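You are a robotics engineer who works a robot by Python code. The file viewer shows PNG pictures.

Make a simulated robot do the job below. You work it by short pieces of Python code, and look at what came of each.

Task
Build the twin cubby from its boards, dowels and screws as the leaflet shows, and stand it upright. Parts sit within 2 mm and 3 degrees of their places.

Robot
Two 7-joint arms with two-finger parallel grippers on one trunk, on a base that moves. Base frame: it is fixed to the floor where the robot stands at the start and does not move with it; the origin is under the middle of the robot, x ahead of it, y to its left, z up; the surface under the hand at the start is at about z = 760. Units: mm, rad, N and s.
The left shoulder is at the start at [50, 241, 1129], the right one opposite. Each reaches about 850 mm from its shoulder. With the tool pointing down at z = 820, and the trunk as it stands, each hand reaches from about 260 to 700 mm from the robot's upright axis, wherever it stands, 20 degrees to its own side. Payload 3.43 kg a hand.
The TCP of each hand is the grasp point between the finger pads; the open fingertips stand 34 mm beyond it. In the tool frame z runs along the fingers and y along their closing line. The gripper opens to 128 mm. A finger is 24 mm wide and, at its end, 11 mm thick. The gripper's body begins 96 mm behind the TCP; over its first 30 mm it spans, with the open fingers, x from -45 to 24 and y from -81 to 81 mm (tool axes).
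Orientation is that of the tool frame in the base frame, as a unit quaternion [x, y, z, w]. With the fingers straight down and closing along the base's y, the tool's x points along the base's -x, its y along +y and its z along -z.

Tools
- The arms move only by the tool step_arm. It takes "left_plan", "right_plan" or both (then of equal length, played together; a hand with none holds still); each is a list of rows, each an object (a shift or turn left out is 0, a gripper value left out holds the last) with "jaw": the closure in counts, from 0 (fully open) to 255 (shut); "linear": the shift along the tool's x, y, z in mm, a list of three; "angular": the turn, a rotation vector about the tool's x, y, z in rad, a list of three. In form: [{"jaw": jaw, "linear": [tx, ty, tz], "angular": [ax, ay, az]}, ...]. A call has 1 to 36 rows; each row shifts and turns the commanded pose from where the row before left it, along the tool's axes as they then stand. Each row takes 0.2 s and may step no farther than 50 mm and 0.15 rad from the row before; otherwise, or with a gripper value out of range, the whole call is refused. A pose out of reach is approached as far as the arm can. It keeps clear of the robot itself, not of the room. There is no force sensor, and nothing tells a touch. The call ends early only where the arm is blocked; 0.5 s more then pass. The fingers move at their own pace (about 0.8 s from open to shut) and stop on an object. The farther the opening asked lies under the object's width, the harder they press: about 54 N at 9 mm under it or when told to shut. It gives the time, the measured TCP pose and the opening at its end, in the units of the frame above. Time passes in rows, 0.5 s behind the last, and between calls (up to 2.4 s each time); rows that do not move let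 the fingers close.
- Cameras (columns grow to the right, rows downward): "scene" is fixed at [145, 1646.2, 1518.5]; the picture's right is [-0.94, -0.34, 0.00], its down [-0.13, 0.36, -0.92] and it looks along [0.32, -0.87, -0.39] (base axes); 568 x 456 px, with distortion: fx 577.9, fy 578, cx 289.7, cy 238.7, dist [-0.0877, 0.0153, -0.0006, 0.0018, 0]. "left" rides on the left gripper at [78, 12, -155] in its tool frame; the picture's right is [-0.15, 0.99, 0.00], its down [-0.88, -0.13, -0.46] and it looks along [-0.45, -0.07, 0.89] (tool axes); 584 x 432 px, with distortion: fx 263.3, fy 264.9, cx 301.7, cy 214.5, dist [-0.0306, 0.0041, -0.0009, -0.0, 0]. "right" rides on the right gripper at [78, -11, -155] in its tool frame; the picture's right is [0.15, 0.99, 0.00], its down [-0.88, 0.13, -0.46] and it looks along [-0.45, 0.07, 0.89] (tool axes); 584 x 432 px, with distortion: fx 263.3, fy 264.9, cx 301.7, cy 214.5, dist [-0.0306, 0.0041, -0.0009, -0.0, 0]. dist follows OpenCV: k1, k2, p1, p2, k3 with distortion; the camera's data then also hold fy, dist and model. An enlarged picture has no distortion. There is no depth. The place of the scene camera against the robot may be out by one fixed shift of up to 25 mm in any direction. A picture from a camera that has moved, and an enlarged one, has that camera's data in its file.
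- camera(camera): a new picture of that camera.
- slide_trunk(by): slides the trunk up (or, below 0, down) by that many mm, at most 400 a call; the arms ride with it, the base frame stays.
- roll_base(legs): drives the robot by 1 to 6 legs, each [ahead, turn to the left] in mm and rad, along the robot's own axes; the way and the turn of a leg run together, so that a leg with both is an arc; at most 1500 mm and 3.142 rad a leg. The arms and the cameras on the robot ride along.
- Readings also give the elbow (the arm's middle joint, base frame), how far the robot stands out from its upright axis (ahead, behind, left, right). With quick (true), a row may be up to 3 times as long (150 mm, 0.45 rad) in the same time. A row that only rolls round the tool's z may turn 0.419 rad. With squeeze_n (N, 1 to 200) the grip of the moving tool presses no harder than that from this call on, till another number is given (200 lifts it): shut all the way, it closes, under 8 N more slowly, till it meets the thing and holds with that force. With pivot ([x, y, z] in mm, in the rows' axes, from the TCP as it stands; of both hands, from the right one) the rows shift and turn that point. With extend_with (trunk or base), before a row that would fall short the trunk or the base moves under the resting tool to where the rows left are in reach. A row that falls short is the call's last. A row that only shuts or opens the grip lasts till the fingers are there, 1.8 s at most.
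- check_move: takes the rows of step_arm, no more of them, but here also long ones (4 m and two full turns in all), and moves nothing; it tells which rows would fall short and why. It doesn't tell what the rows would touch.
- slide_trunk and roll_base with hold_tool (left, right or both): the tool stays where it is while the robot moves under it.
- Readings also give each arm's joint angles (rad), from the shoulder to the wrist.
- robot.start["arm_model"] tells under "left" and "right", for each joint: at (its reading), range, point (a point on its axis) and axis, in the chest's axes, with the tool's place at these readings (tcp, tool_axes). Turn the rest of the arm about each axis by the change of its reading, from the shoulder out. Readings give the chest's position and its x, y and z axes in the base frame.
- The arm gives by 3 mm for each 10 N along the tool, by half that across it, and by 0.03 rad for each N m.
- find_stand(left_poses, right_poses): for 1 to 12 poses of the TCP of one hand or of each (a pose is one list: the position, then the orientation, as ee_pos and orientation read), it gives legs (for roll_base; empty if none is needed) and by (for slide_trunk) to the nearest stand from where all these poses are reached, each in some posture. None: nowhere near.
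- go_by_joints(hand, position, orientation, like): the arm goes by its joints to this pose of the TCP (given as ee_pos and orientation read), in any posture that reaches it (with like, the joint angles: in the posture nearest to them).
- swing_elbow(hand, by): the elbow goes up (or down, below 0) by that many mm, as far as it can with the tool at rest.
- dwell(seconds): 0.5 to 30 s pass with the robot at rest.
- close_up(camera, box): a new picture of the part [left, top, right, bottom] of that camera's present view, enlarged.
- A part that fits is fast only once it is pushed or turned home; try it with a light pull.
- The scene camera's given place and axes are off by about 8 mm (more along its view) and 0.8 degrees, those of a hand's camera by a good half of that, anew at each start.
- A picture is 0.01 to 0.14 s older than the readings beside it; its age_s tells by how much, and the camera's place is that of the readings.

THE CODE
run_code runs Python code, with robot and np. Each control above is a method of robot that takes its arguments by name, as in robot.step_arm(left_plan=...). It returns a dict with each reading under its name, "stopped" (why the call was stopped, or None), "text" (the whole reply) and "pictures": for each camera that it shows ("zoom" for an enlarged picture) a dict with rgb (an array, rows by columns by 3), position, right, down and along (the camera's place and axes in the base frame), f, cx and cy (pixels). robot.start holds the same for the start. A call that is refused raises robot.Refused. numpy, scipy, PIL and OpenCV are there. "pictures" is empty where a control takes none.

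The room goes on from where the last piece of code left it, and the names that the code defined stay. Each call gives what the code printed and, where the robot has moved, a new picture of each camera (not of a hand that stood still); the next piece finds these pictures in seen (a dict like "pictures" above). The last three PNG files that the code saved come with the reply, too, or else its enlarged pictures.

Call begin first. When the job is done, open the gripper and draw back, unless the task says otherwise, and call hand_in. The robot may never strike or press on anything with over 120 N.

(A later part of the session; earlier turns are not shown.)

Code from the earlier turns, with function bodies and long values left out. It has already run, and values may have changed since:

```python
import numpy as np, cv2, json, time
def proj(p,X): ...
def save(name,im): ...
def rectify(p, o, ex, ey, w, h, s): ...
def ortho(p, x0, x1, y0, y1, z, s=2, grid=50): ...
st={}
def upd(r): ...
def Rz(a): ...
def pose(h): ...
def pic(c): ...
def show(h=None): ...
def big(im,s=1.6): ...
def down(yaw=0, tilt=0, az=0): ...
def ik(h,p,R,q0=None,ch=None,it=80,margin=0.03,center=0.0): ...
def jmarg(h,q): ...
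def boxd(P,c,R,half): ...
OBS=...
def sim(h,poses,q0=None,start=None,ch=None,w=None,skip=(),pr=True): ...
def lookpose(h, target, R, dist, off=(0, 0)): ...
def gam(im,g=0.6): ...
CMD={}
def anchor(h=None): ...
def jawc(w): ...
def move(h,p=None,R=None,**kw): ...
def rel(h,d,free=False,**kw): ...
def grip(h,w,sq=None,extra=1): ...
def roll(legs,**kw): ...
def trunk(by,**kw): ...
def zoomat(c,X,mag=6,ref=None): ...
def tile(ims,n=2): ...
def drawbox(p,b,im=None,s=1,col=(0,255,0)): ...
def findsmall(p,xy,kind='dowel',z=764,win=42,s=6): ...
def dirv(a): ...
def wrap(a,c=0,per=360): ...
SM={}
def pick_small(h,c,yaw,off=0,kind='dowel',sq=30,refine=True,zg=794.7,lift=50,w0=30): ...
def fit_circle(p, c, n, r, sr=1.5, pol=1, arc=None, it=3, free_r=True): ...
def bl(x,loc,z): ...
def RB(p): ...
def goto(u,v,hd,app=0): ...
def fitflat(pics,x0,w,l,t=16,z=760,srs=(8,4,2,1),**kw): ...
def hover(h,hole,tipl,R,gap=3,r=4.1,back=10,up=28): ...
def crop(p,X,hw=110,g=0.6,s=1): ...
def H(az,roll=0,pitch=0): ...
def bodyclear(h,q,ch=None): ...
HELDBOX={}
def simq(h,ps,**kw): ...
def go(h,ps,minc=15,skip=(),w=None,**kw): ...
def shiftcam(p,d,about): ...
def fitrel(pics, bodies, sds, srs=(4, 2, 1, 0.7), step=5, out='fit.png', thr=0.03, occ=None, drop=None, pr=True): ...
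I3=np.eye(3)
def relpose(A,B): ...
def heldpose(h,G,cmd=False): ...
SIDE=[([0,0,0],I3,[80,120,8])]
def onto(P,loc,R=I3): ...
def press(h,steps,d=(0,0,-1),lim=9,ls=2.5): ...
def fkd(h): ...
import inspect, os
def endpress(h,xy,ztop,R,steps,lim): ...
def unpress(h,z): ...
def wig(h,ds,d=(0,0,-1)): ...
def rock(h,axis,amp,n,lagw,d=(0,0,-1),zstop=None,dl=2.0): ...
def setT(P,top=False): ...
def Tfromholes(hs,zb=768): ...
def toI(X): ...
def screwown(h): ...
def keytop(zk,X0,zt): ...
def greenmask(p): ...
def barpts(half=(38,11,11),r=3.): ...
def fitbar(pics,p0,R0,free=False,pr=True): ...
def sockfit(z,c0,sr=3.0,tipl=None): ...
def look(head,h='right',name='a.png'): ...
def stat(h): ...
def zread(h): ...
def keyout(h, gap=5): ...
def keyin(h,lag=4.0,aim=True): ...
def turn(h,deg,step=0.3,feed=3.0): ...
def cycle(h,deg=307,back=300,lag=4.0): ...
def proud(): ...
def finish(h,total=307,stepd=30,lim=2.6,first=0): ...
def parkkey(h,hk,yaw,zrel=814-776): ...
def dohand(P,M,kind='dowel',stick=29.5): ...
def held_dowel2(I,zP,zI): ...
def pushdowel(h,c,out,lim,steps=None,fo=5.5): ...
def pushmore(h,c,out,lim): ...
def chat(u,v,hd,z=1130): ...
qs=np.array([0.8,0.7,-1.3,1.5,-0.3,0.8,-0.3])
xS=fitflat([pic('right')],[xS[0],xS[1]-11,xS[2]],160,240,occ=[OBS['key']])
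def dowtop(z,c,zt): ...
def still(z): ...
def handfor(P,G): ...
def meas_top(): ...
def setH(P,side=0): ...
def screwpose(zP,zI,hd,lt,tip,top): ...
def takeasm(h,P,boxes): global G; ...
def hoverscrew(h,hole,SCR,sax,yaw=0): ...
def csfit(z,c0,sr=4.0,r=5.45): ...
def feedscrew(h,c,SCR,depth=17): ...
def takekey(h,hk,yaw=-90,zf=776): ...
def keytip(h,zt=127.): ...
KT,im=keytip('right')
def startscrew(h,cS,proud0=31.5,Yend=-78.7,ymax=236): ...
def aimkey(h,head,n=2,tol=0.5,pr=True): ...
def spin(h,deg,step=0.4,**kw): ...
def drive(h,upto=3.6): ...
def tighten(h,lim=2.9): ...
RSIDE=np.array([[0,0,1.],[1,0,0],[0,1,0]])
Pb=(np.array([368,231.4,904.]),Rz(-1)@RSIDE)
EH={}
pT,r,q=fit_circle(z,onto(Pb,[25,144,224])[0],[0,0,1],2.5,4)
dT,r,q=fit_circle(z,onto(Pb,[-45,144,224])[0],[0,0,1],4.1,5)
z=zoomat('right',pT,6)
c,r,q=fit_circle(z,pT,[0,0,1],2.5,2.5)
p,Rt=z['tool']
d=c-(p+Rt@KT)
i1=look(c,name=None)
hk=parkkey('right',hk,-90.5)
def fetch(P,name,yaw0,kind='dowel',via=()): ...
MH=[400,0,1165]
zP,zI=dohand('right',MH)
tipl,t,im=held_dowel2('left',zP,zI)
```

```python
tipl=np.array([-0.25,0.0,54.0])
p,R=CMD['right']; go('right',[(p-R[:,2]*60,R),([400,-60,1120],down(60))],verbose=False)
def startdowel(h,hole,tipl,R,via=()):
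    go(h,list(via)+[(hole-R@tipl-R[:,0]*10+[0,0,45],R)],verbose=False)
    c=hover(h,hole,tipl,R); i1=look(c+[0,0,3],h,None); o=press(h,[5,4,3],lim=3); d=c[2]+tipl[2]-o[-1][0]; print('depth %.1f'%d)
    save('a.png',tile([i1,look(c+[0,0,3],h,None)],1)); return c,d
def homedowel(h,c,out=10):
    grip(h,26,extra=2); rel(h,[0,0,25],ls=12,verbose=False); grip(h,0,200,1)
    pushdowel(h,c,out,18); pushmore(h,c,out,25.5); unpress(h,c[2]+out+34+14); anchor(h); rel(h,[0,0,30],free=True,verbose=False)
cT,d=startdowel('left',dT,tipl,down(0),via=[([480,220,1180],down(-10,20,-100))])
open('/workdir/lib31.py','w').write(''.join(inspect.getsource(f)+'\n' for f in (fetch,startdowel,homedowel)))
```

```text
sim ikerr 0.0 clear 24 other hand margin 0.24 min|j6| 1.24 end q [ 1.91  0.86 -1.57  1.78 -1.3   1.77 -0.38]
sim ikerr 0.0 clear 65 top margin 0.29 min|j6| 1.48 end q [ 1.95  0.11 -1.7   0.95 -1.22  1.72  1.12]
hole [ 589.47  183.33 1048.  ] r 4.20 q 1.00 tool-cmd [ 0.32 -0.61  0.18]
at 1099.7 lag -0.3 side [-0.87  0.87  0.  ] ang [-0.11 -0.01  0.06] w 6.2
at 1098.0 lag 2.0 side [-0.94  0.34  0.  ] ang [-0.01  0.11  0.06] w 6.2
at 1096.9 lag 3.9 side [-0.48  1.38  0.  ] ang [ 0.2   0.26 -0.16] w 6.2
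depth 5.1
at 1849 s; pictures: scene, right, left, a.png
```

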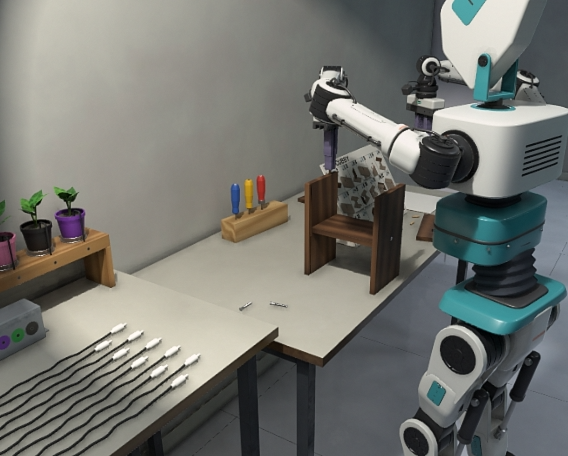

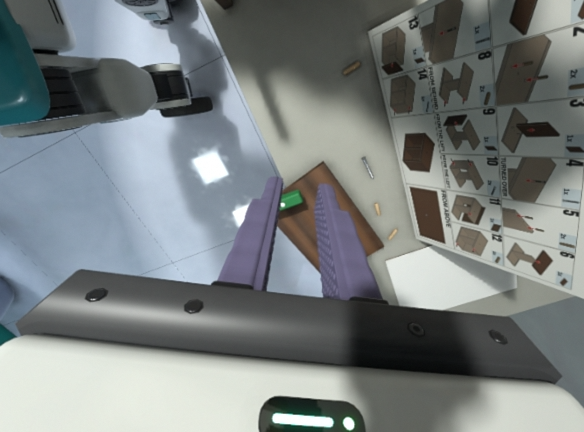

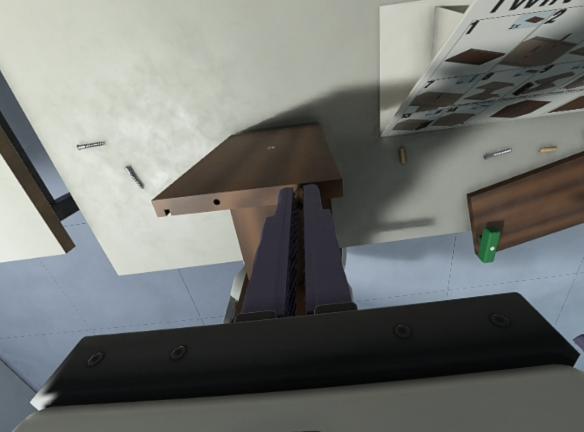

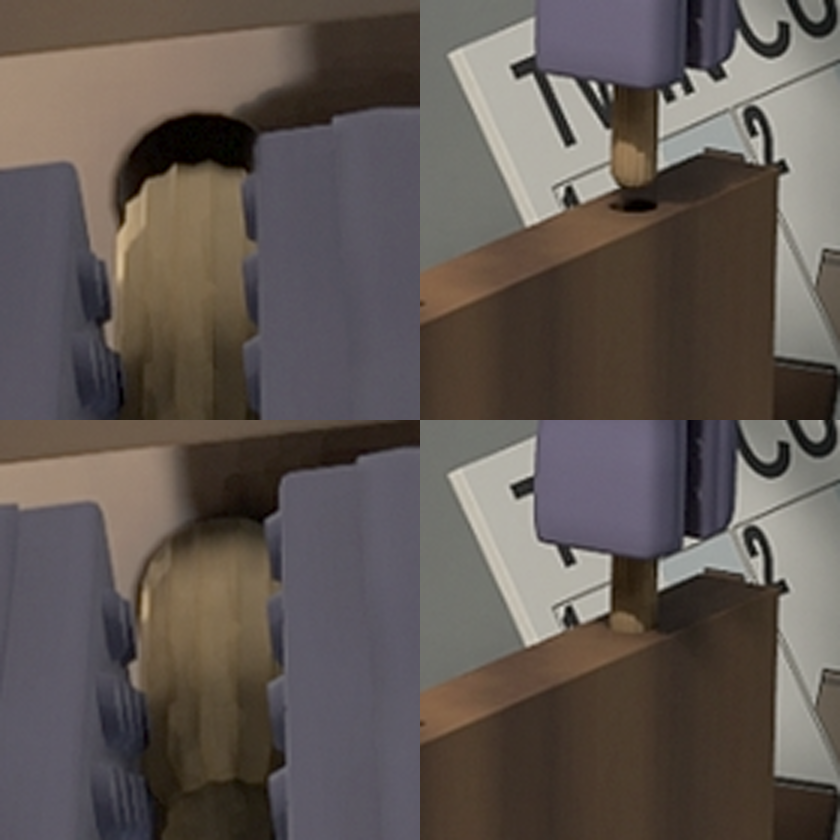

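```python
homedowel('left',cT)
s1_=zoomat('scene',cT,6); i0=crop(s1_,cT,50,0.7,3)
go('left',[([520,330,1180],down(-10))],verbose=False)
fetch('right','d4',10,via=[([440,-50,1000],down(30))])
go('right',[([470,-20,950],down(20)),([440,-30,1150],down(75,25,75))],verbose=False)
zP,zI=dohand('right',MH)
tipl,t,im=held_dowel2('left',zP,zI); print(tipl); save('a.png',tile([big(im,1.5),i0]))
```

```text
left grip 26.2
left grip 0.0
at 1114.5 lag 0.5 side [-1.47  1.4   0.  ] ang [ 0.1   0.13 -0.16] w 0.0
at 1109.5 lag -0.5 side [-0.37  0.34  0.  ] ang [ 0.11  0.01 -0.16] w 0.0
at 1107.7 lag 1.7 side [0.96 1.2  0.  ] ang [ 0.11  0.01 -0.16] w 0.0
at 1107.4 lag 5.4 side [1.08 1.12 0.  ] ang [ 0.2   0.26 -0.05] w 0.0
at 1104.4 lag 6.4 side [0.6  0.18 0.  ] ang [ 0.17  0.48 -0.05] w 0.0
at 1103.1 lag 9.1 side [-0.03  1.05  0.  ] ang [ 0.27  0.61 -0.05] w 0.0
at 1100.8 lag 10.8 side [0.89 1.08 0.  ] ang [ 0.27  0.61 -0.16] w 0.0
at 1100.2 lag 14.2 side [1.16 0.83 0.  ] ang [ 0.26  0.73 -0.16] w 0.0
at 1098.3 lag 16.3 side [-1.37  0.6   0.  ] ang [ 0.24  0.84 -0.05] w 0.0
at 1097.2 lag 18.4 side [-0.11  0.93  0.  ] ang [ 0.23  0.95 -0.05] w 0.0
stands out 15.200000000000045
at 1094.5 lag 19.7 side [-0.23  1.    0.  ] ang [ 0.36  0.85 -0.16] w 0.0
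at 1092.7 lag 21.9 side [-0.01  1.36  0.  ] ang [ 0.33  1.08 -0.05] w 0.0
at 1092.2 lag 22.9 side [-0.01  1.36  0.  ] ang [ 0.33  1.08 -0.05] w 0.0
stands out 10.200000000000045
sim ikerr 0.0 clear 61 top margin 0.24 min|j6| 1.77 end q [ 2.09  0.63 -1.66  1.61 -1.14  1.77  1.11]
sim ikerr 0.0 clear 71 leaflet margin 0.50 min|j6| 1.31 end q [ 1.46  0.48 -1.76  1.36 -1.62  1.31  0.45]
sim ikerr 0.0 clear 38 leaflet margin 0.75 min|j6| 1.19 end q [ 1.34  0.42 -1.81  1.24 -1.67  1.19  0.41]
dowel [521.56  -0.08] ang -170.2 len 30.8 wid 8.1
dowel [520.25  -0.09] ang -170.0 len 31.0 wid 8.1
right at [507.02  -3.27 794.7 ] err [-0.55  0.73  0.  ] [0.22 0.05 0.1 ] w 30.0 t 1869.9
right grip 6.0
width after lift 6.0
sim ikerr 0.0 clear 86 table margin 0.40 min|j6| 1.43 end q [ 1.77  0.91 -1.39  1.61 -1.11  1.6  -0.79]
sim ikerr 0.0 clear 128 top margin 0.67 min|j6| 1.34 end q [ 1.88  0.92 -1.29  1.82 -0.83  1.34  1.05]
sim ikerr 0.0 clear 104 other hand margin 0.40 min|j6| 1.21 end q [ 1.71  0.92 -1.28  1.94 -0.97  1.21 -0.5 ]
left grip 6.2
right grip 26.1
dowel by other camera x -0.90 z 53.46 tilt 0 (score 0.70); own camera x -0.29
[-0.47  0.1  53.46]
at 1889 s; pictures: scene, right, left, find.png, a.png
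```

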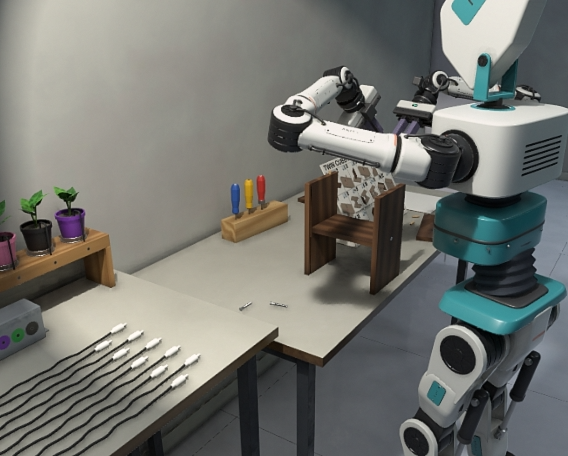

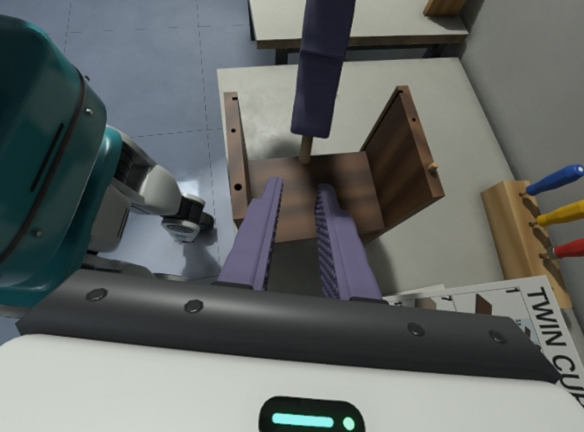

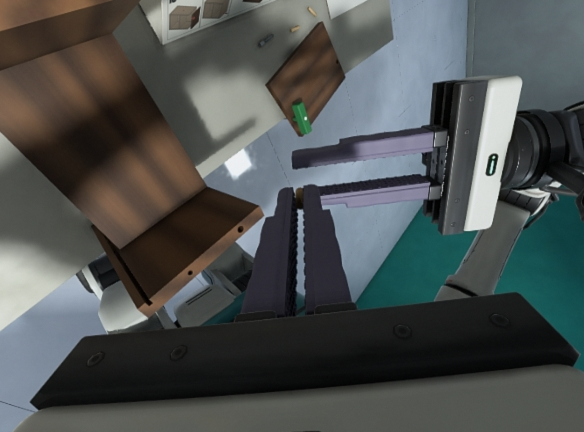

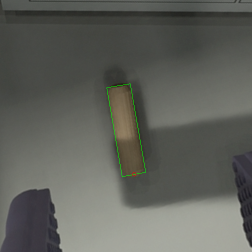

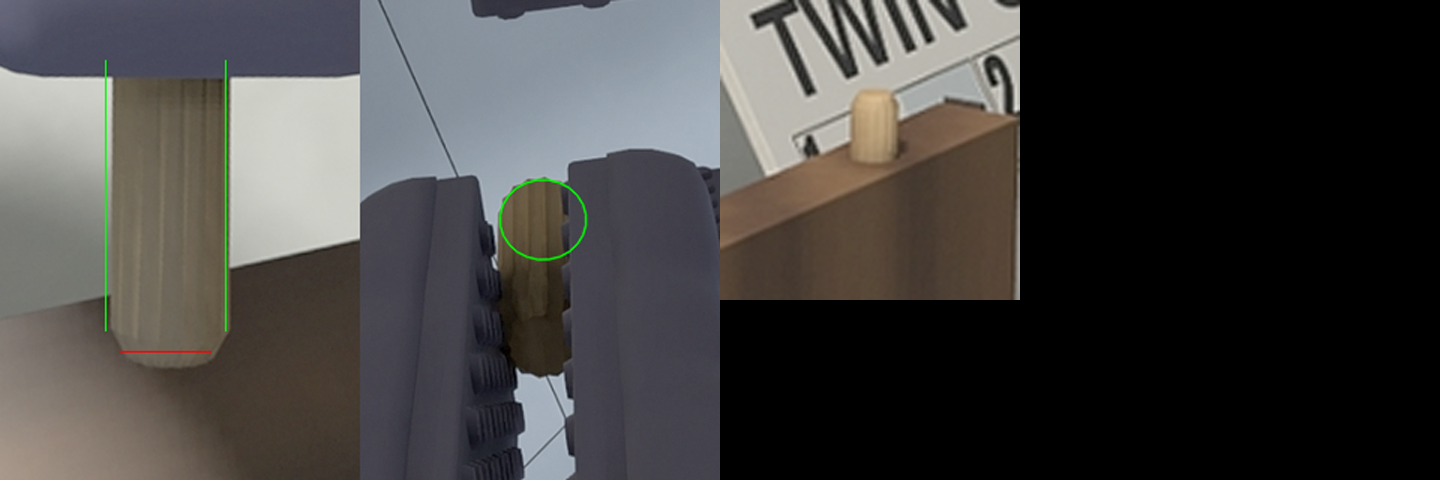

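```python
tipl=np.array([-0.35,0.0,53.5])
p,R=CMD['right']; go('right',[(p-R[:,2]*60,R),([380,-100,1120],down(40))],verbose=False)
dB=cT+Pb[1]@[0,0,-224]
cB,d=startdowel('left',dB,tipl,down(0),via=[([420,230,1180],down(-10,20,-100))])
```

```text
sim ikerr 0.0 clear 24 other hand margin 0.19 min|j6| 1.25 end q [ 1.9   0.98 -1.55  1.81 -1.32  1.81 -0.12]
sim ikerr 0.0 clear 64 bottom margin 0.48 min|j6| 1.42 end q [ 2.15  0.21 -1.62  1.78 -1.01  1.53  1.82]
hole [ 364.4   188.53 1048.  ] r 4.15 q 1.00 tool-cmd [-1.24 -0.34  1.18]
at 1099.8 lag 0.3 side [0.38 0.52 0.  ] ang [-0.13  0.1   0.29] w 6.2
at 1096.6 lag 1.1 side [-0.08  0.3   0.  ] ang [-0.14  0.21  0.29] w 6.2
at 1095.9 lag 3.4 side [ 0.21 -0.04  0.  ] ang [-0.01  0.11  0.4 ] w 6.2
depth 5.6
at 1899 s; pictures: scene, right, left, a.png
```

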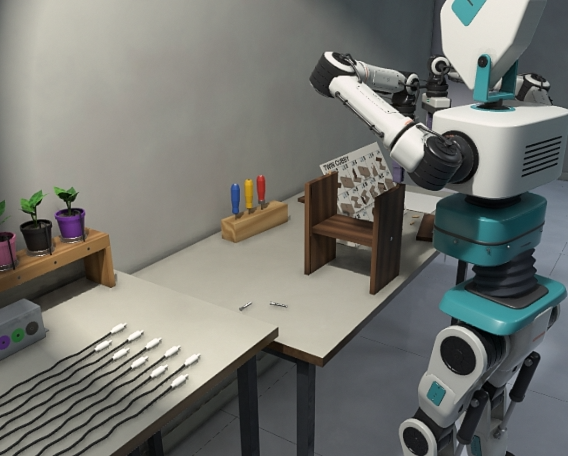

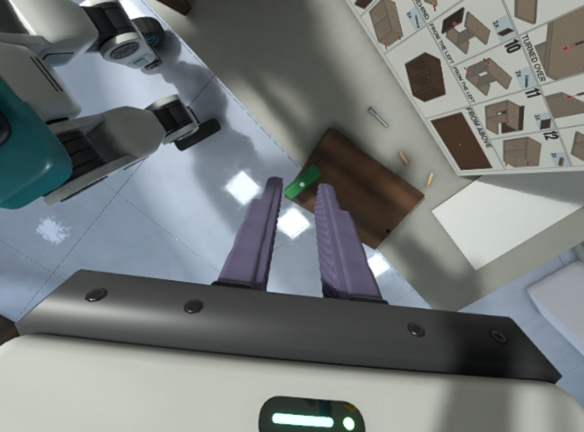

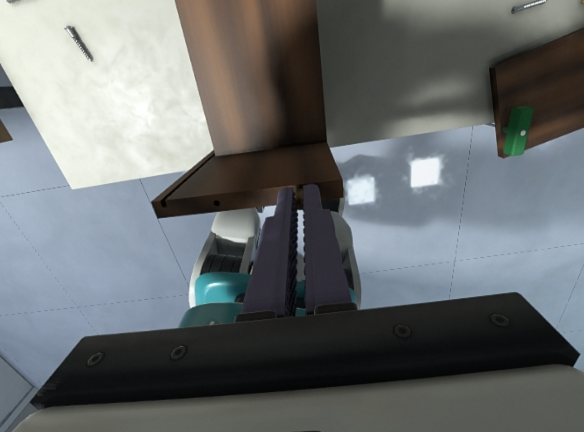

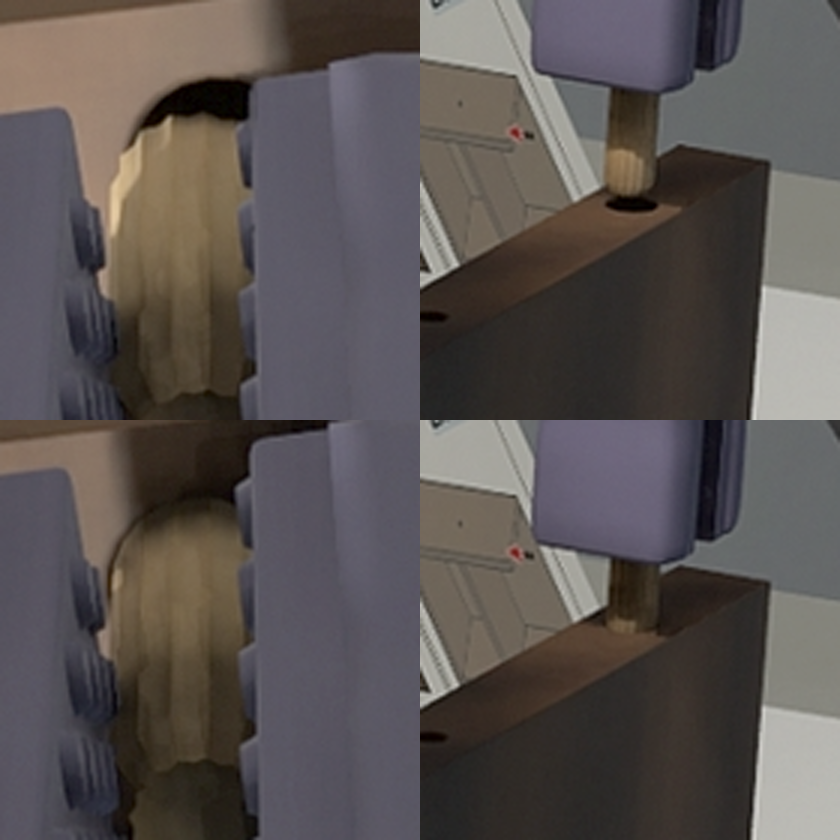

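```python
def quiet(f,*a,**k):
    import io,contextlib
    b=io.StringIO()
    try:
        with contextlib.redirect_stdout(b): r=f(*a,**k)
    except Exception: print(b.getvalue()); raise
    print('\n'.join(b.getvalue().strip().split('\n')[-2:])); return r
quiet(homedowel,'left',cB,9.6)
def dowimg(c,out=10):
    s=zoomat('scene',c,6); u=proj(s,c).astype(int); im=big(gam(s['rgb'],0.7)[u[1]-40:u[1]+20,u[0]-30:u[0]+30],7); return im
go('left',[(np.r_[cT[:2],1140],down(0))],verbose=False)
i1=dowimg(cB)
move('left',np.r_[cT[:2],1096]+down(0)[:,1]*5.5,down(0),ls=10,verbose=False); quiet(pushmore,'left',cT,9.3,25.5); unpress('left',1106); anchor('left'); rel('left',[0,0,40],free=True,verbose=False)
save('a.png',tile([i1,dowimg(cT)]))
```

```text
at 1090.9 lag 22.0 side [ 0.85 -0.04  0.  ] ang [0.03 0.7  0.18] w 0.0
stands out 8.900000000000091
sim ikerr 0.0 clear 56 bottom margin 0.31 min|j6| 1.70 end q [ 1.95  0.09 -1.75  0.91 -1.19  1.7   1.08]
at 1091.2 lag 24.1 side [0.26 0.94 0.  ] ang [0.28 1.11 0.  ] w 0.0
stands out 9.200000000000045
at 1925 s; pictures: scene, left, a.png
```

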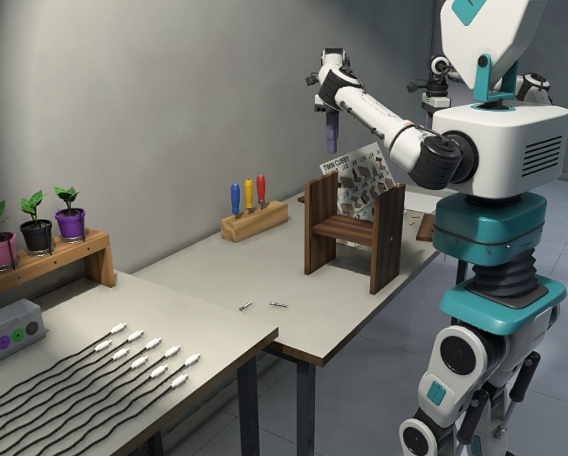

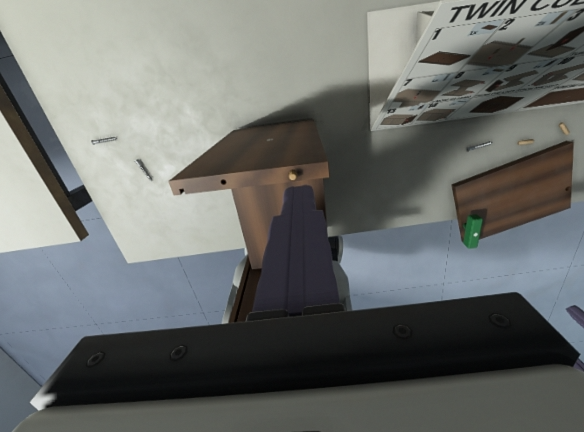

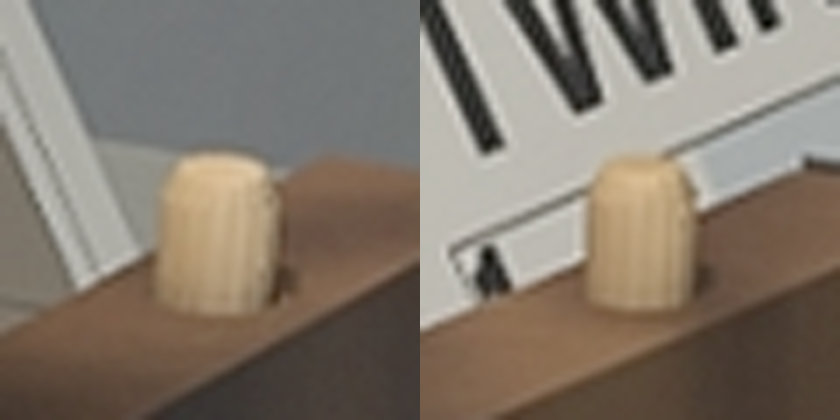

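```python
Pb=(np.r_[cB[:2],904]+Rz(-1.3)@[0,45,0],Rz(-1.3)@RSIDE); setH(Pb); print(Pb[0], np.degrees(np.arctan2(*(cT-cB)[[1,0]])))
go('left',[([500,400,1170],down(-40))],verbose=False)
go('right',[([340,-150,1000],down(-45)),([324,-169,900],down(-90))],jaw=jawc(110),w=110,verbose=False)
takekey('right',hk)
go('right',[([330,-150,1060],down(-70)),(RB([380,-290,1180]),down(-30))],verbose=False)
KT,im=keytip('right'); save('a.png',im)
gS=bl(xS,(-80+1,50),768); print(gS)
res=[]
for hd in (0,15,30,45):
  for u in (-220,-140,-60,0):
    for v in (-900,-820,-740,-660):
        ch=chat(u,v,hd,1130); q=qs.copy(); pc,Rc=ch
        p0_=pc*[1,1,0]+Rc@[450,100,900]; ok=True; m6=9
        for k in np.linspace(0,1,7):
            q,e,_=ik('left',p0_+(gS-p0_)*k,H((hd-90)*(1-k)+k*xS[2],-90),q,ch,it=25,center=0.03); m6=min(m6,q[5]); ok&=e<1
        leg=boxd(np.array([[390,-668,0]]),[u,v,0],Rz(hd),[300,300,10])[0]
        if ok and q[3]>0.8: res.append((round(float(min(m6,jmarg('left',q).min()+0.2)),2),hd,u,v,round(leg),round(bodyclear('left',q,ch)),q.round(2).tolist()))
for r in sorted(res,reverse=True)[:12]: print(r)
```

```text
[365.42 233.52 904.  ] -1.3230565209479923
sim ikerr 0.0 clear 67 top margin 0.20 min|j6| 1.81 end q [ 2.11  0.86 -1.64  1.81 -1.15  1.81  0.56]
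sim ikerr 0.0 clear 50 key margin 0.40 min|j6| 1.40 end q [ 1.31  1.28 -1.53  1.94 -1.72  1.4   1.97]
mark [ 322.14 -168.46  816.  ] rect [ 322.3 -172.7] [74.9 27.8] ang -0.3
right grip 74.9
sim ikerr 0.0 clear 64 held-side1 margin 0.04 min|j6| 1.74 end q [ 2.    1.05 -1.44  1.9  -1.18  1.97  1.19]
key tip x 0.80 y 0.50 score 0.82
[ 287.91 -242.84  768.  ]
(0.89, 0, -60, -900, 150, 327, [-0.26, 1.38, -1.01, 1.29, 1.7, 1.27, -1.53])
(0.87, 0, -140, -900, 230, 315, [-0.19, 1.24, -0.74, 1.18, 1.53, 0.97, -1.56])
(0.86, 15, 0, -900, 137, 302, [-0.24, 1.22, -0.64, 1.3, 1.25, 0.93, -1.51])
(0.81, 0, -60, -820, 150, 273, [-0.35, 1.38, -0.94, 1.57, 1.77, 1.33, -1.8])
(0.79, 0, -140, -820, 230, 281, [-0.33, 1.22, -0.62, 1.47, 1.67, 1.0, -1.87])
(0.77, 15, 0, -820, 116, 253, [-0.42, 1.18, -0.52, 1.58, 1.38, 0.92, -1.82])
(0.74, 0, 0, -900, 90, 328, [-0.3, 1.41, -1.18, 1.32, 1.76, 1.47, -1.49])
(0.73, 0, -60, -740, 150, 195, [-0.49, 1.28, -0.75, 1.77, 1.74, 1.32, -2.07])
(0.7, 15, -60, -900, 195, 277, [-0.12, 1.05, -0.48, 1.23, 1.02, 0.7, -1.46])
(0.7, 0, -140, -740, 230, 210, [-0.5, 0.99, -0.31, 1.68, 1.61, 0.87, -2.18])
(0.68, 0, 0, -820, 90, 266, [-0.37, 1.42, -1.12, 1.59, 1.77, 1.53, -1.75])
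(0.68, 0, -220, -900, 310, 274, [0.01, 1.02, -0.52, 0.98, 1.17, 0.68, -1.47])
at 1942 s; pictures: scene, right, left, a.png
```

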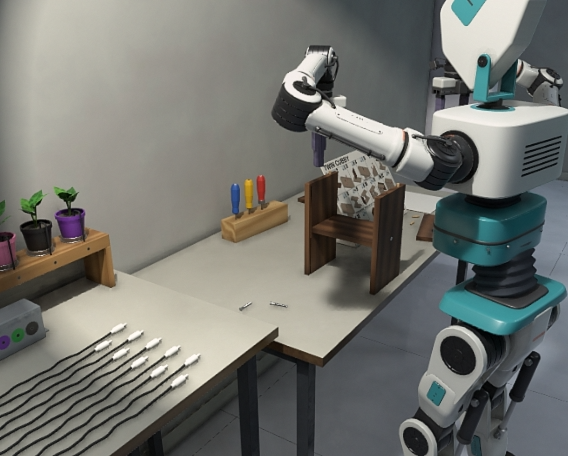

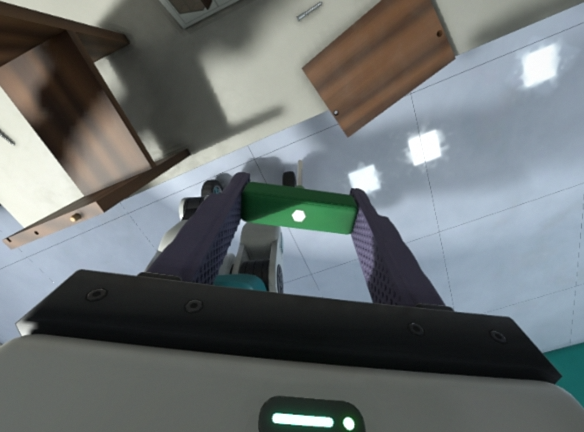

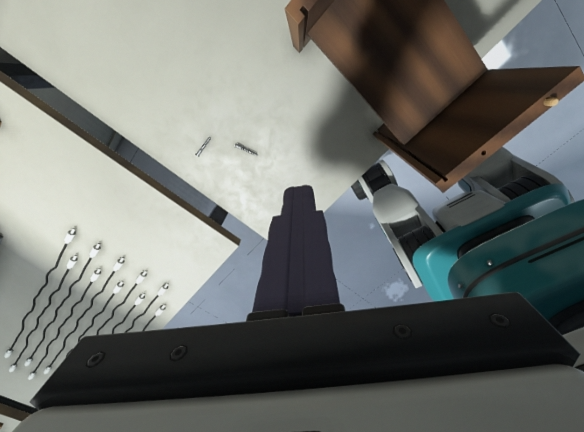

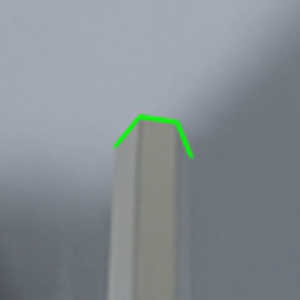

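```python
go('left',[(RB([380,280,1170]),down(-70))],verbose=False)
roll([[-160,0]]); goto(-110,-810,0); trunk(-88); show()
p0=pic('left'); xS=fitflat([p0],xS,160,240,out='fit.png'); OBS['side1']=([xS[0],xS[1],768],Rz(xS[2]),[80,120,8])
im=ortho(p0,250,480,-420,-100,760,3,50); save('a.png',gam(im,0.7))
```

```text
sim ikerr 0.0 clear 152 top margin 0.12 min|j6| 1.89 end q [ 2.09  1.03 -1.58  1.92 -1.16  1.89  0.  ]
base [-112.06  333.14  -15.61] None
base [-115.52  331.75  -90.32] None
base [-120.75 -802.39  -90.49] None
base [-119.47 -806.19   -0.71] None
chest 1130.0 None
left p [ 263.77 -533.17 1081.9 ] z [0.002, -0.001, -1.0] y [-0.818, -0.575, -0.001] w 0.0 q [2.131, 1.031, -1.625, 1.92, -1.145, 1.864, -0.003] elb [  84. -310. 1222.]
right p [  256.07 -1100.96  1094.1 ] z [0.004, -0.0, -1.0] y [-0.261, -0.965, -0.001] w 74.9 q [2.096, 1.054, -1.545, 1.892, -1.155, 1.934, 1.173] elb [   71. -1305.  1214.]
base [-119.47 -806.19   -0.71] chest z 1130.0 out [479.0, 280.0, 560.0, 564.0]
fit [ 374.41 -274.11   15.33    6.18] n 144 inl 0.74 sd [0.44 0.78 0.22 1.38]
at 1964 s; pictures: scene, right, left, fit.png, a.png
```

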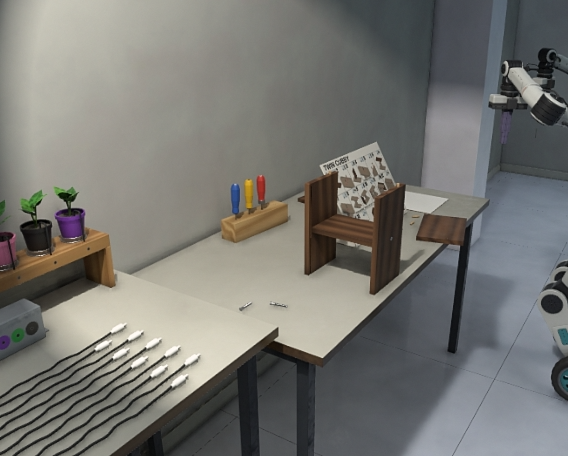

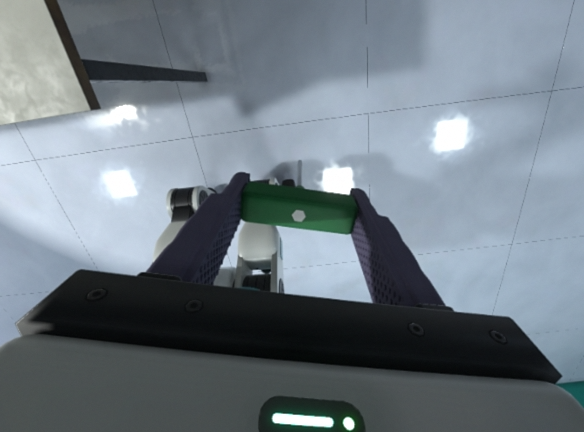

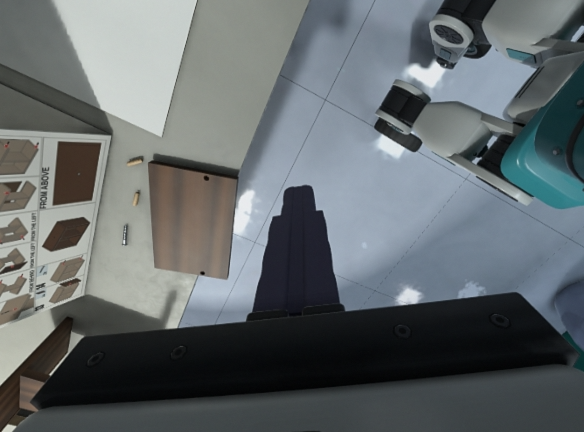

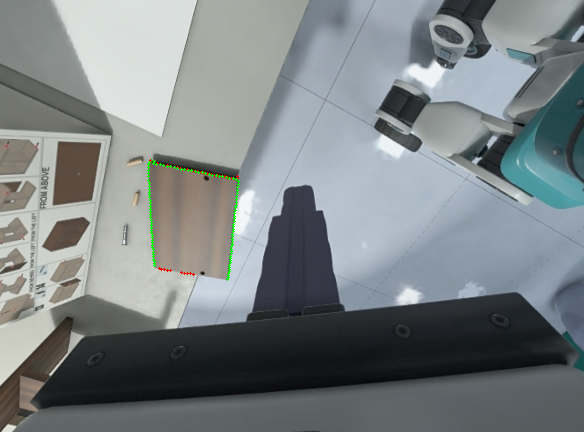

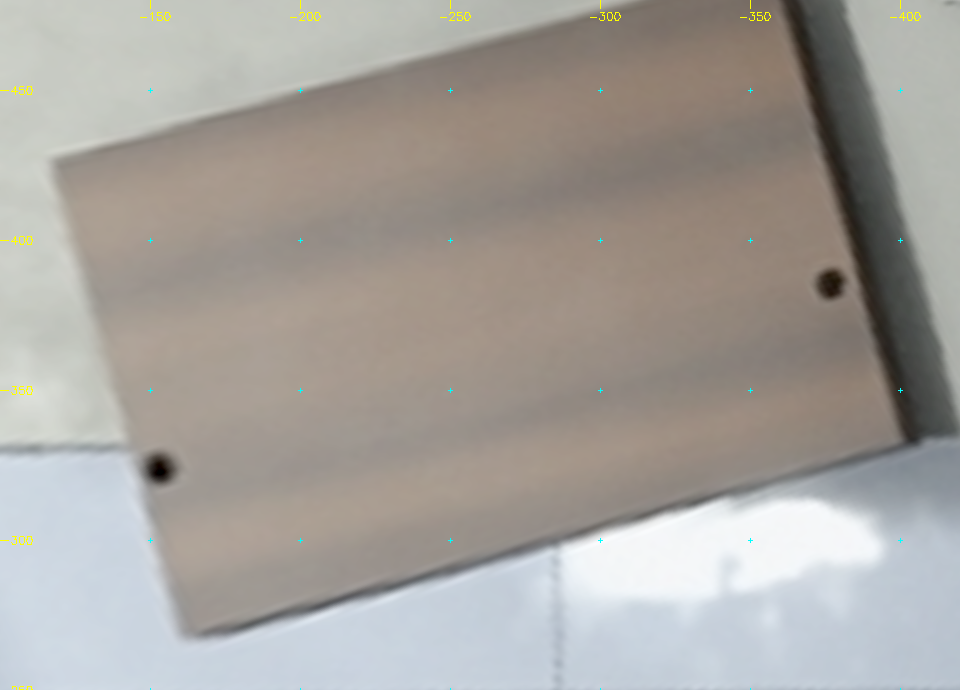

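```python
xS=np.array([377.6,-270.3,14.9]); OBS['side1']=([xS[0],xS[1],768],Rz(xS[2]),[80,120,8])
gS=bl(xS,(-80+2,55),768); RP=H(xS[2],-90)
ps=[(RB([380,220,980]),down(-90,50,-90)),(RB([380,220,930]),H(-85,0)),(RB([360,300,920]),H(-70,-90)),([200,-340,880],H(-15,-90)),(gS-RP[:,2]*75+[0,0,30],RP),(gS-RP[:,2]*65,RP)]
go('left',ps[:3],jaw=jawc(50),w=50,squeeze_n=200,verbose=False); go('left',ps[3:],w=50); show('left')
simq('left',[(gS,RP)],w=50,skip=('side1',))
p0=pic('left'); im=drawbox(p0,OBS['side1'],gam(p0['rgb'],0.7))
zs=zoomat('scene',gS,6); im2=drawbox(zs,OBS['side1'],gam(zs['rgb'],0.8)); save('a.png',tile([im,im2]))
```

```text
sim ikerr 0.0 clear 82 side1 margin 0.52 min|j6| 1.12 end q [ 0.38  1.6  -1.13  1.77  0.28  1.14 -0.84]
sim ikerr 0.0 clear 34 side1 margin 0.50 min|j6| 1.32 end q [ 0.18  1.4  -1.58  1.64  1.88  1.48 -1.85]
left at [ 225.32 -254.02  770.2 ] err [-0.06  0.1  -2.2 ] [ 0.03 -0.11 -0.2 ] w 50.4 t 1974.2
left p [ 225.32 -254.02  770.2 ] z [0.965, 0.261, -0.002] y [0.002, 0.001, 1.0] w 50.4 q [0.705, 1.382, -2.185, 1.655, 1.965, 1.566, -1.82] elb [ -25. -265. 1062.]
sim ikerr 0.0 clear 4 table margin 0.66 min|j6| 1.35 end q [ 0.55  1.36 -1.83  1.54  1.95  1.35 -1.82]
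at 1974 s; pictures: scene, left, a.png
```

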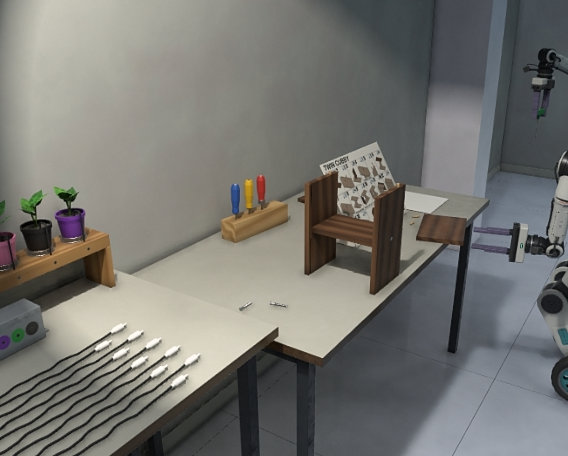

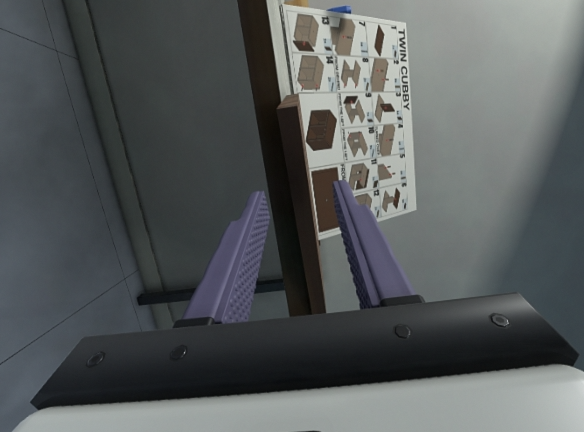

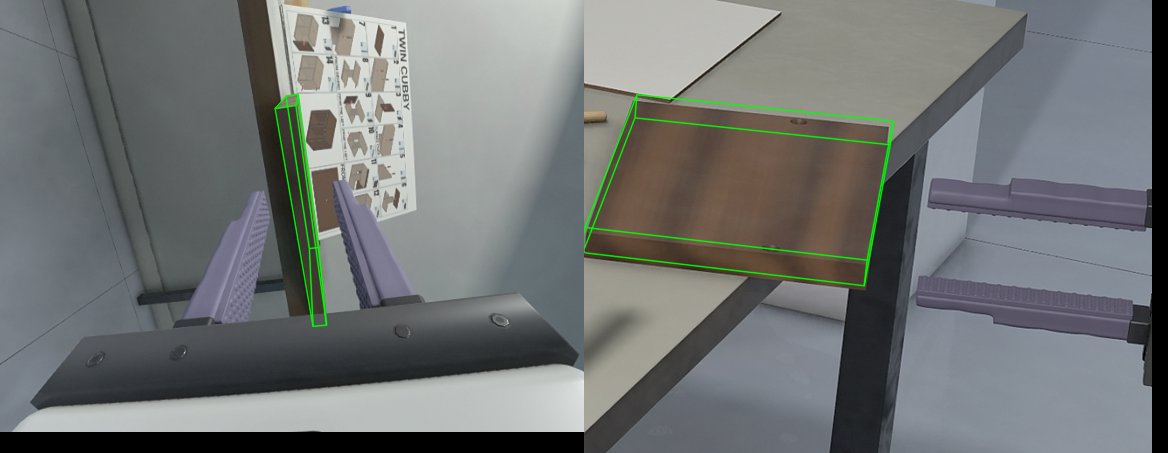

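```python
move('left',gS,RP,ls=15,free=False); w=grip('left',0,200,2)
PS0=(np.array([xS[0],xS[1],768.]),Rz(xS[2]+180))
G=(CMD['left'][1].T@(PS0[0]-CMD['left'][0]),CMD['left'][1].T@PS0[1]); HELDBOX['left']=[(G[0],G[1],[80,120,8])]; OBS.pop('side1')
rel('left',[0,0,12],ls=6); rel('left',[-15,0,50],ls=15)
Pi=heldpose('left',G); zs=zoomat('scene',Pi[0],6)
P1,=fitrel([zs,pic('left')],[(*Pi,SIDE)],[[2,2,2,2,2,2]],srs=(5,3,1.5,1)); print(relpose(Pi,P1))
ps=[([230,-340,930],H(-15,-90)),(RB([370,300,1020]),H(-70,-90)),(RB([430,200,1110]),H(-90,-90))]
go('left',ps,ls=30,as_=0.1)
Pi=heldpose('left',G); print(Pi[0])
RO=down(75,70,75); po,_=lookpose('right',Pi[0]+[0,0,-8],RO,1); 
sim('right',[(RB([400,-330,1050]),down(40,30,75)),(RB([400,-150,880]),H(80,180,-10))],w=75)
```

```text
left at [ 287.21 -236.49  767.8 ] err [ 0.87 -0.72  0.2 ] [-0.01 -0.18 -0.03] w 50.4 t 1975.6
left grip 15.6
left at [ 288.04 -237.72  780.4 ] err [ 0.04  0.51 -0.4 ] [-0.27 -0.31 -0.2 ] w 15.6 t 1977.6
left at [ 272.93 -237.55  829.5 ] err [0.15 0.34 0.5 ] [-0.22 -0.06  0.14] w 15.6 t 1978.8
fitrel n [208, 53] inl 0.97 cams [[0.5, -0.6, -0.3], [-0.1, 0.2, 0.0]]
(array([-0.19,  0.98, -0.12]), array([-0.23, -0.02,  0.62]))
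sim ikerr 0.0 clear 82 table margin 0.48 min|j6| 1.12 end q [ 0.74  1.19 -0.58  1.73 -0.34  1.2   0.25]
left at [ 311.05 -610.59 1108.4 ] err [ 1.92 -0.96  1.6 ] [-0.02  0.16 -0.17] w 15.6 t 1983.4
[ 256.29 -688.75 1108.22]
0 [  276. -1141.  1050.] ikerr 0.0 clear 200 held-arm q [ 1.67  1.43 -1.28  1.84 -1.05  1.59 -0.2 ] elb [  -17. -1352.  1144.]
1 [ 279. -961.  880.] ikerr 0.0 clear 172 held-table q [ 0.56  1.08 -1.22  1.61  0.09  1.06  0.82] elb [   14. -1312.   998.]
at 1983 s; pictures: scene, left, fit.png
```

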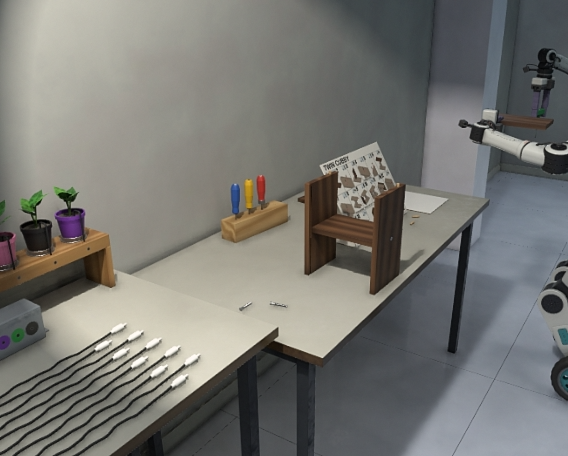

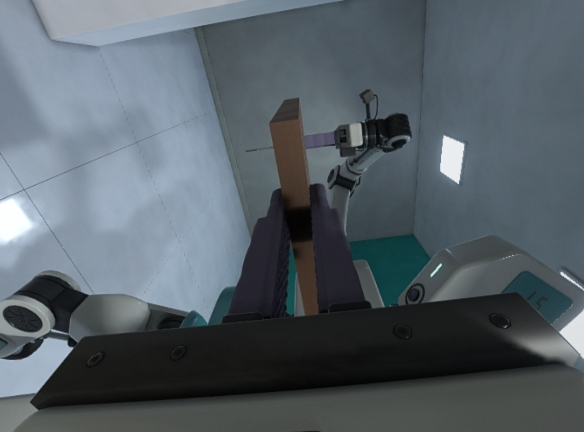

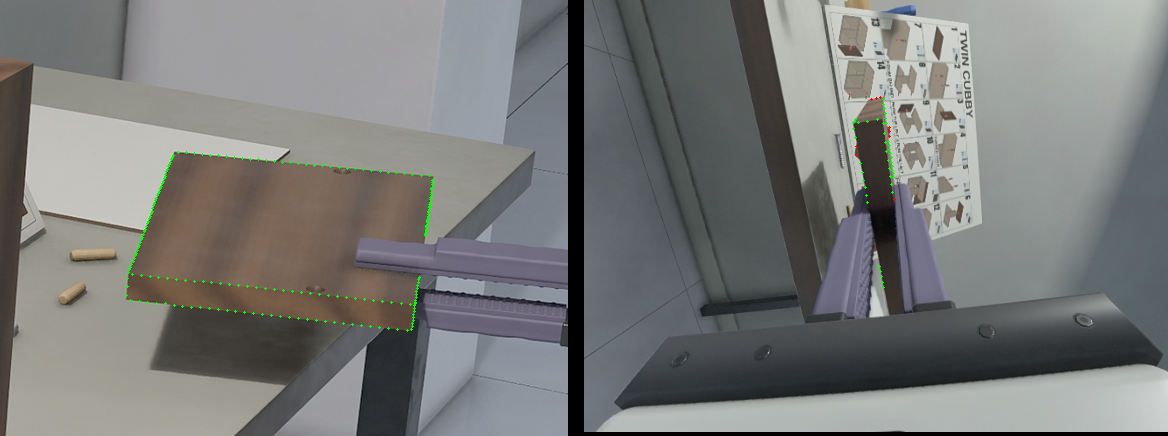

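```python
G=(G[0]+G[1]@[-0.1,0.7,0],G[1]@Rz(0.5)); 
psR=[(RB([400,-330,1050]),down(40,30,75)),(RB([400,-230,950]),H(80,90,15)),(RB([400,-150,900]),H(80,180,-10))]
go('right',psR,verbose=False); upd(robot.dwell(seconds=0.6))
Pi=heldpose('left',G); z=zoomat('right',Pi[0],2.2)
P1,=fitrel([z],[(*Pi,SIDE)],[[2,2,2,1,1,1]],srs=(5,3,1.5,1),out=None); print(relpose(Pi,P1))
im=rectify(z,onto(P1,[90,-130,-8])[0],P1[1][:,1],-P1[1][:,0],260,180,4); im=gam(im,0.45)
for k in range(0,181,10): cv2.line(im,(0,k*4),(10,k*4),(255,255,0),1); cv2.putText(im,str(90-k),(12,k*4+4),0,0.35,(255,255,0),1)
for k in range(0,261,10): cv2.line(im,(k*4,0),(k*4,10),(255,255,0),1); cv2.putText(im,str(k-130),(k*4-12,22),0,0.35,(255,255,0),1)
save('a.png',im)
```

```text
sim ikerr 0.0 clear 189 held-table margin 0.42 min|j6| 0.97 end q [ 0.59  1.12 -1.22  1.67  0.1   1.03  0.84]
fitrel n [77] inl 1.00 cams [[0.1, 0.0, -0.1]]
(array([-0.27,  0.56,  0.69]), array([-0.12,  0.47, -0.16]))
at 1991 s; pictures: scene, right, a.png
```

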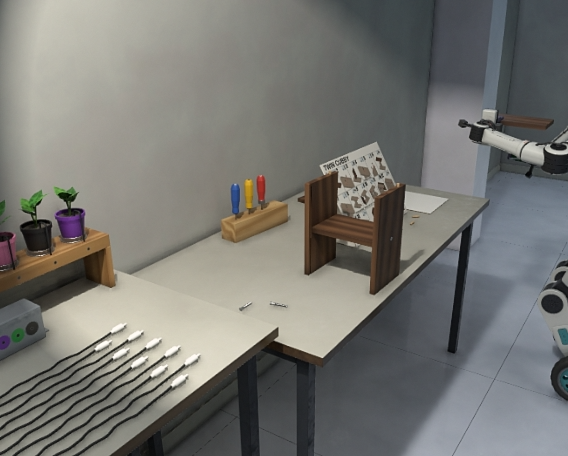

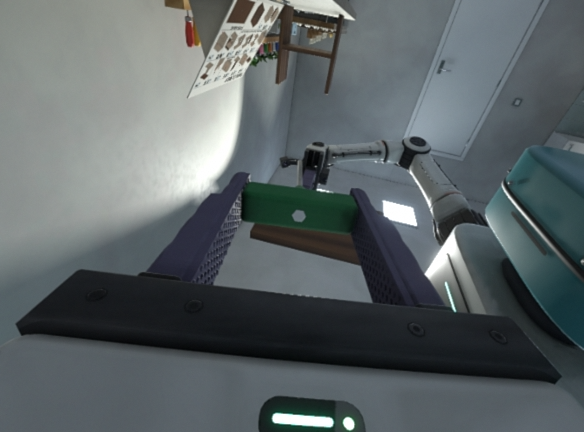

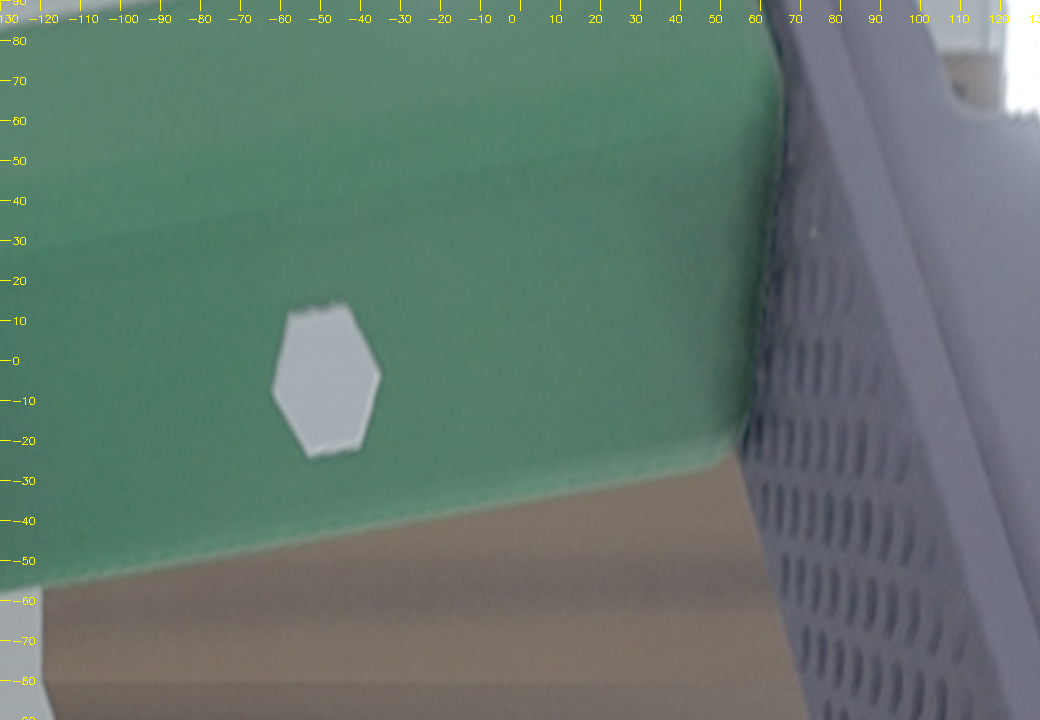

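```python
go('right',[(RB([390,-110,930]),H(88,180,-38))],verbose=False); upd(robot.dwell(seconds=0.6))
Pi=heldpose('left',G); z=zoomat('right',Pi[0],2.2)
P1,=fitrel([z],[(*Pi,SIDE)],[[2,2,2,1,1,1]],srs=(5,3,1.5,1),out=None); print(relpose(Pi,P1))
def undimg(z,P1):
    im=rectify(z,onto(P1,[90,-130,-8])[0],P1[1][:,1],-P1[1][:,0],260,180,4); im=gam(im,0.45)
    for k in range(0,181,10): cv2.line(im,(0,k*4),(10,k*4),(255,255,0),1); cv2.putText(im,str(90-k),(12,k*4+4),0,0.35,(255,255,0),1)
    for k in range(0,261,10): cv2.line(im,(k*4,0),(k*4,10),(255,255,0),1); cv2.putText(im,str(k-130),(k*4-12,22),0,0.35,(255,255,0),1)
    return im
save('a.png',undimg(z,P1))
```

```text
sim ikerr 0.0 clear 193 held-other margin 0.55 min|j6| 1.46 end q [ 0.74  0.81 -1.52  1.42  0.43  1.46  0.62]
fitrel n [187] inl 1.00 cams [[0.0, 0.2, 0.0]]
(array([-1.38,  0.08, -0.11]), array([-0.1 , -0.06, -0.11]))
at 1993 s; pictures: scene, right, a.png
```

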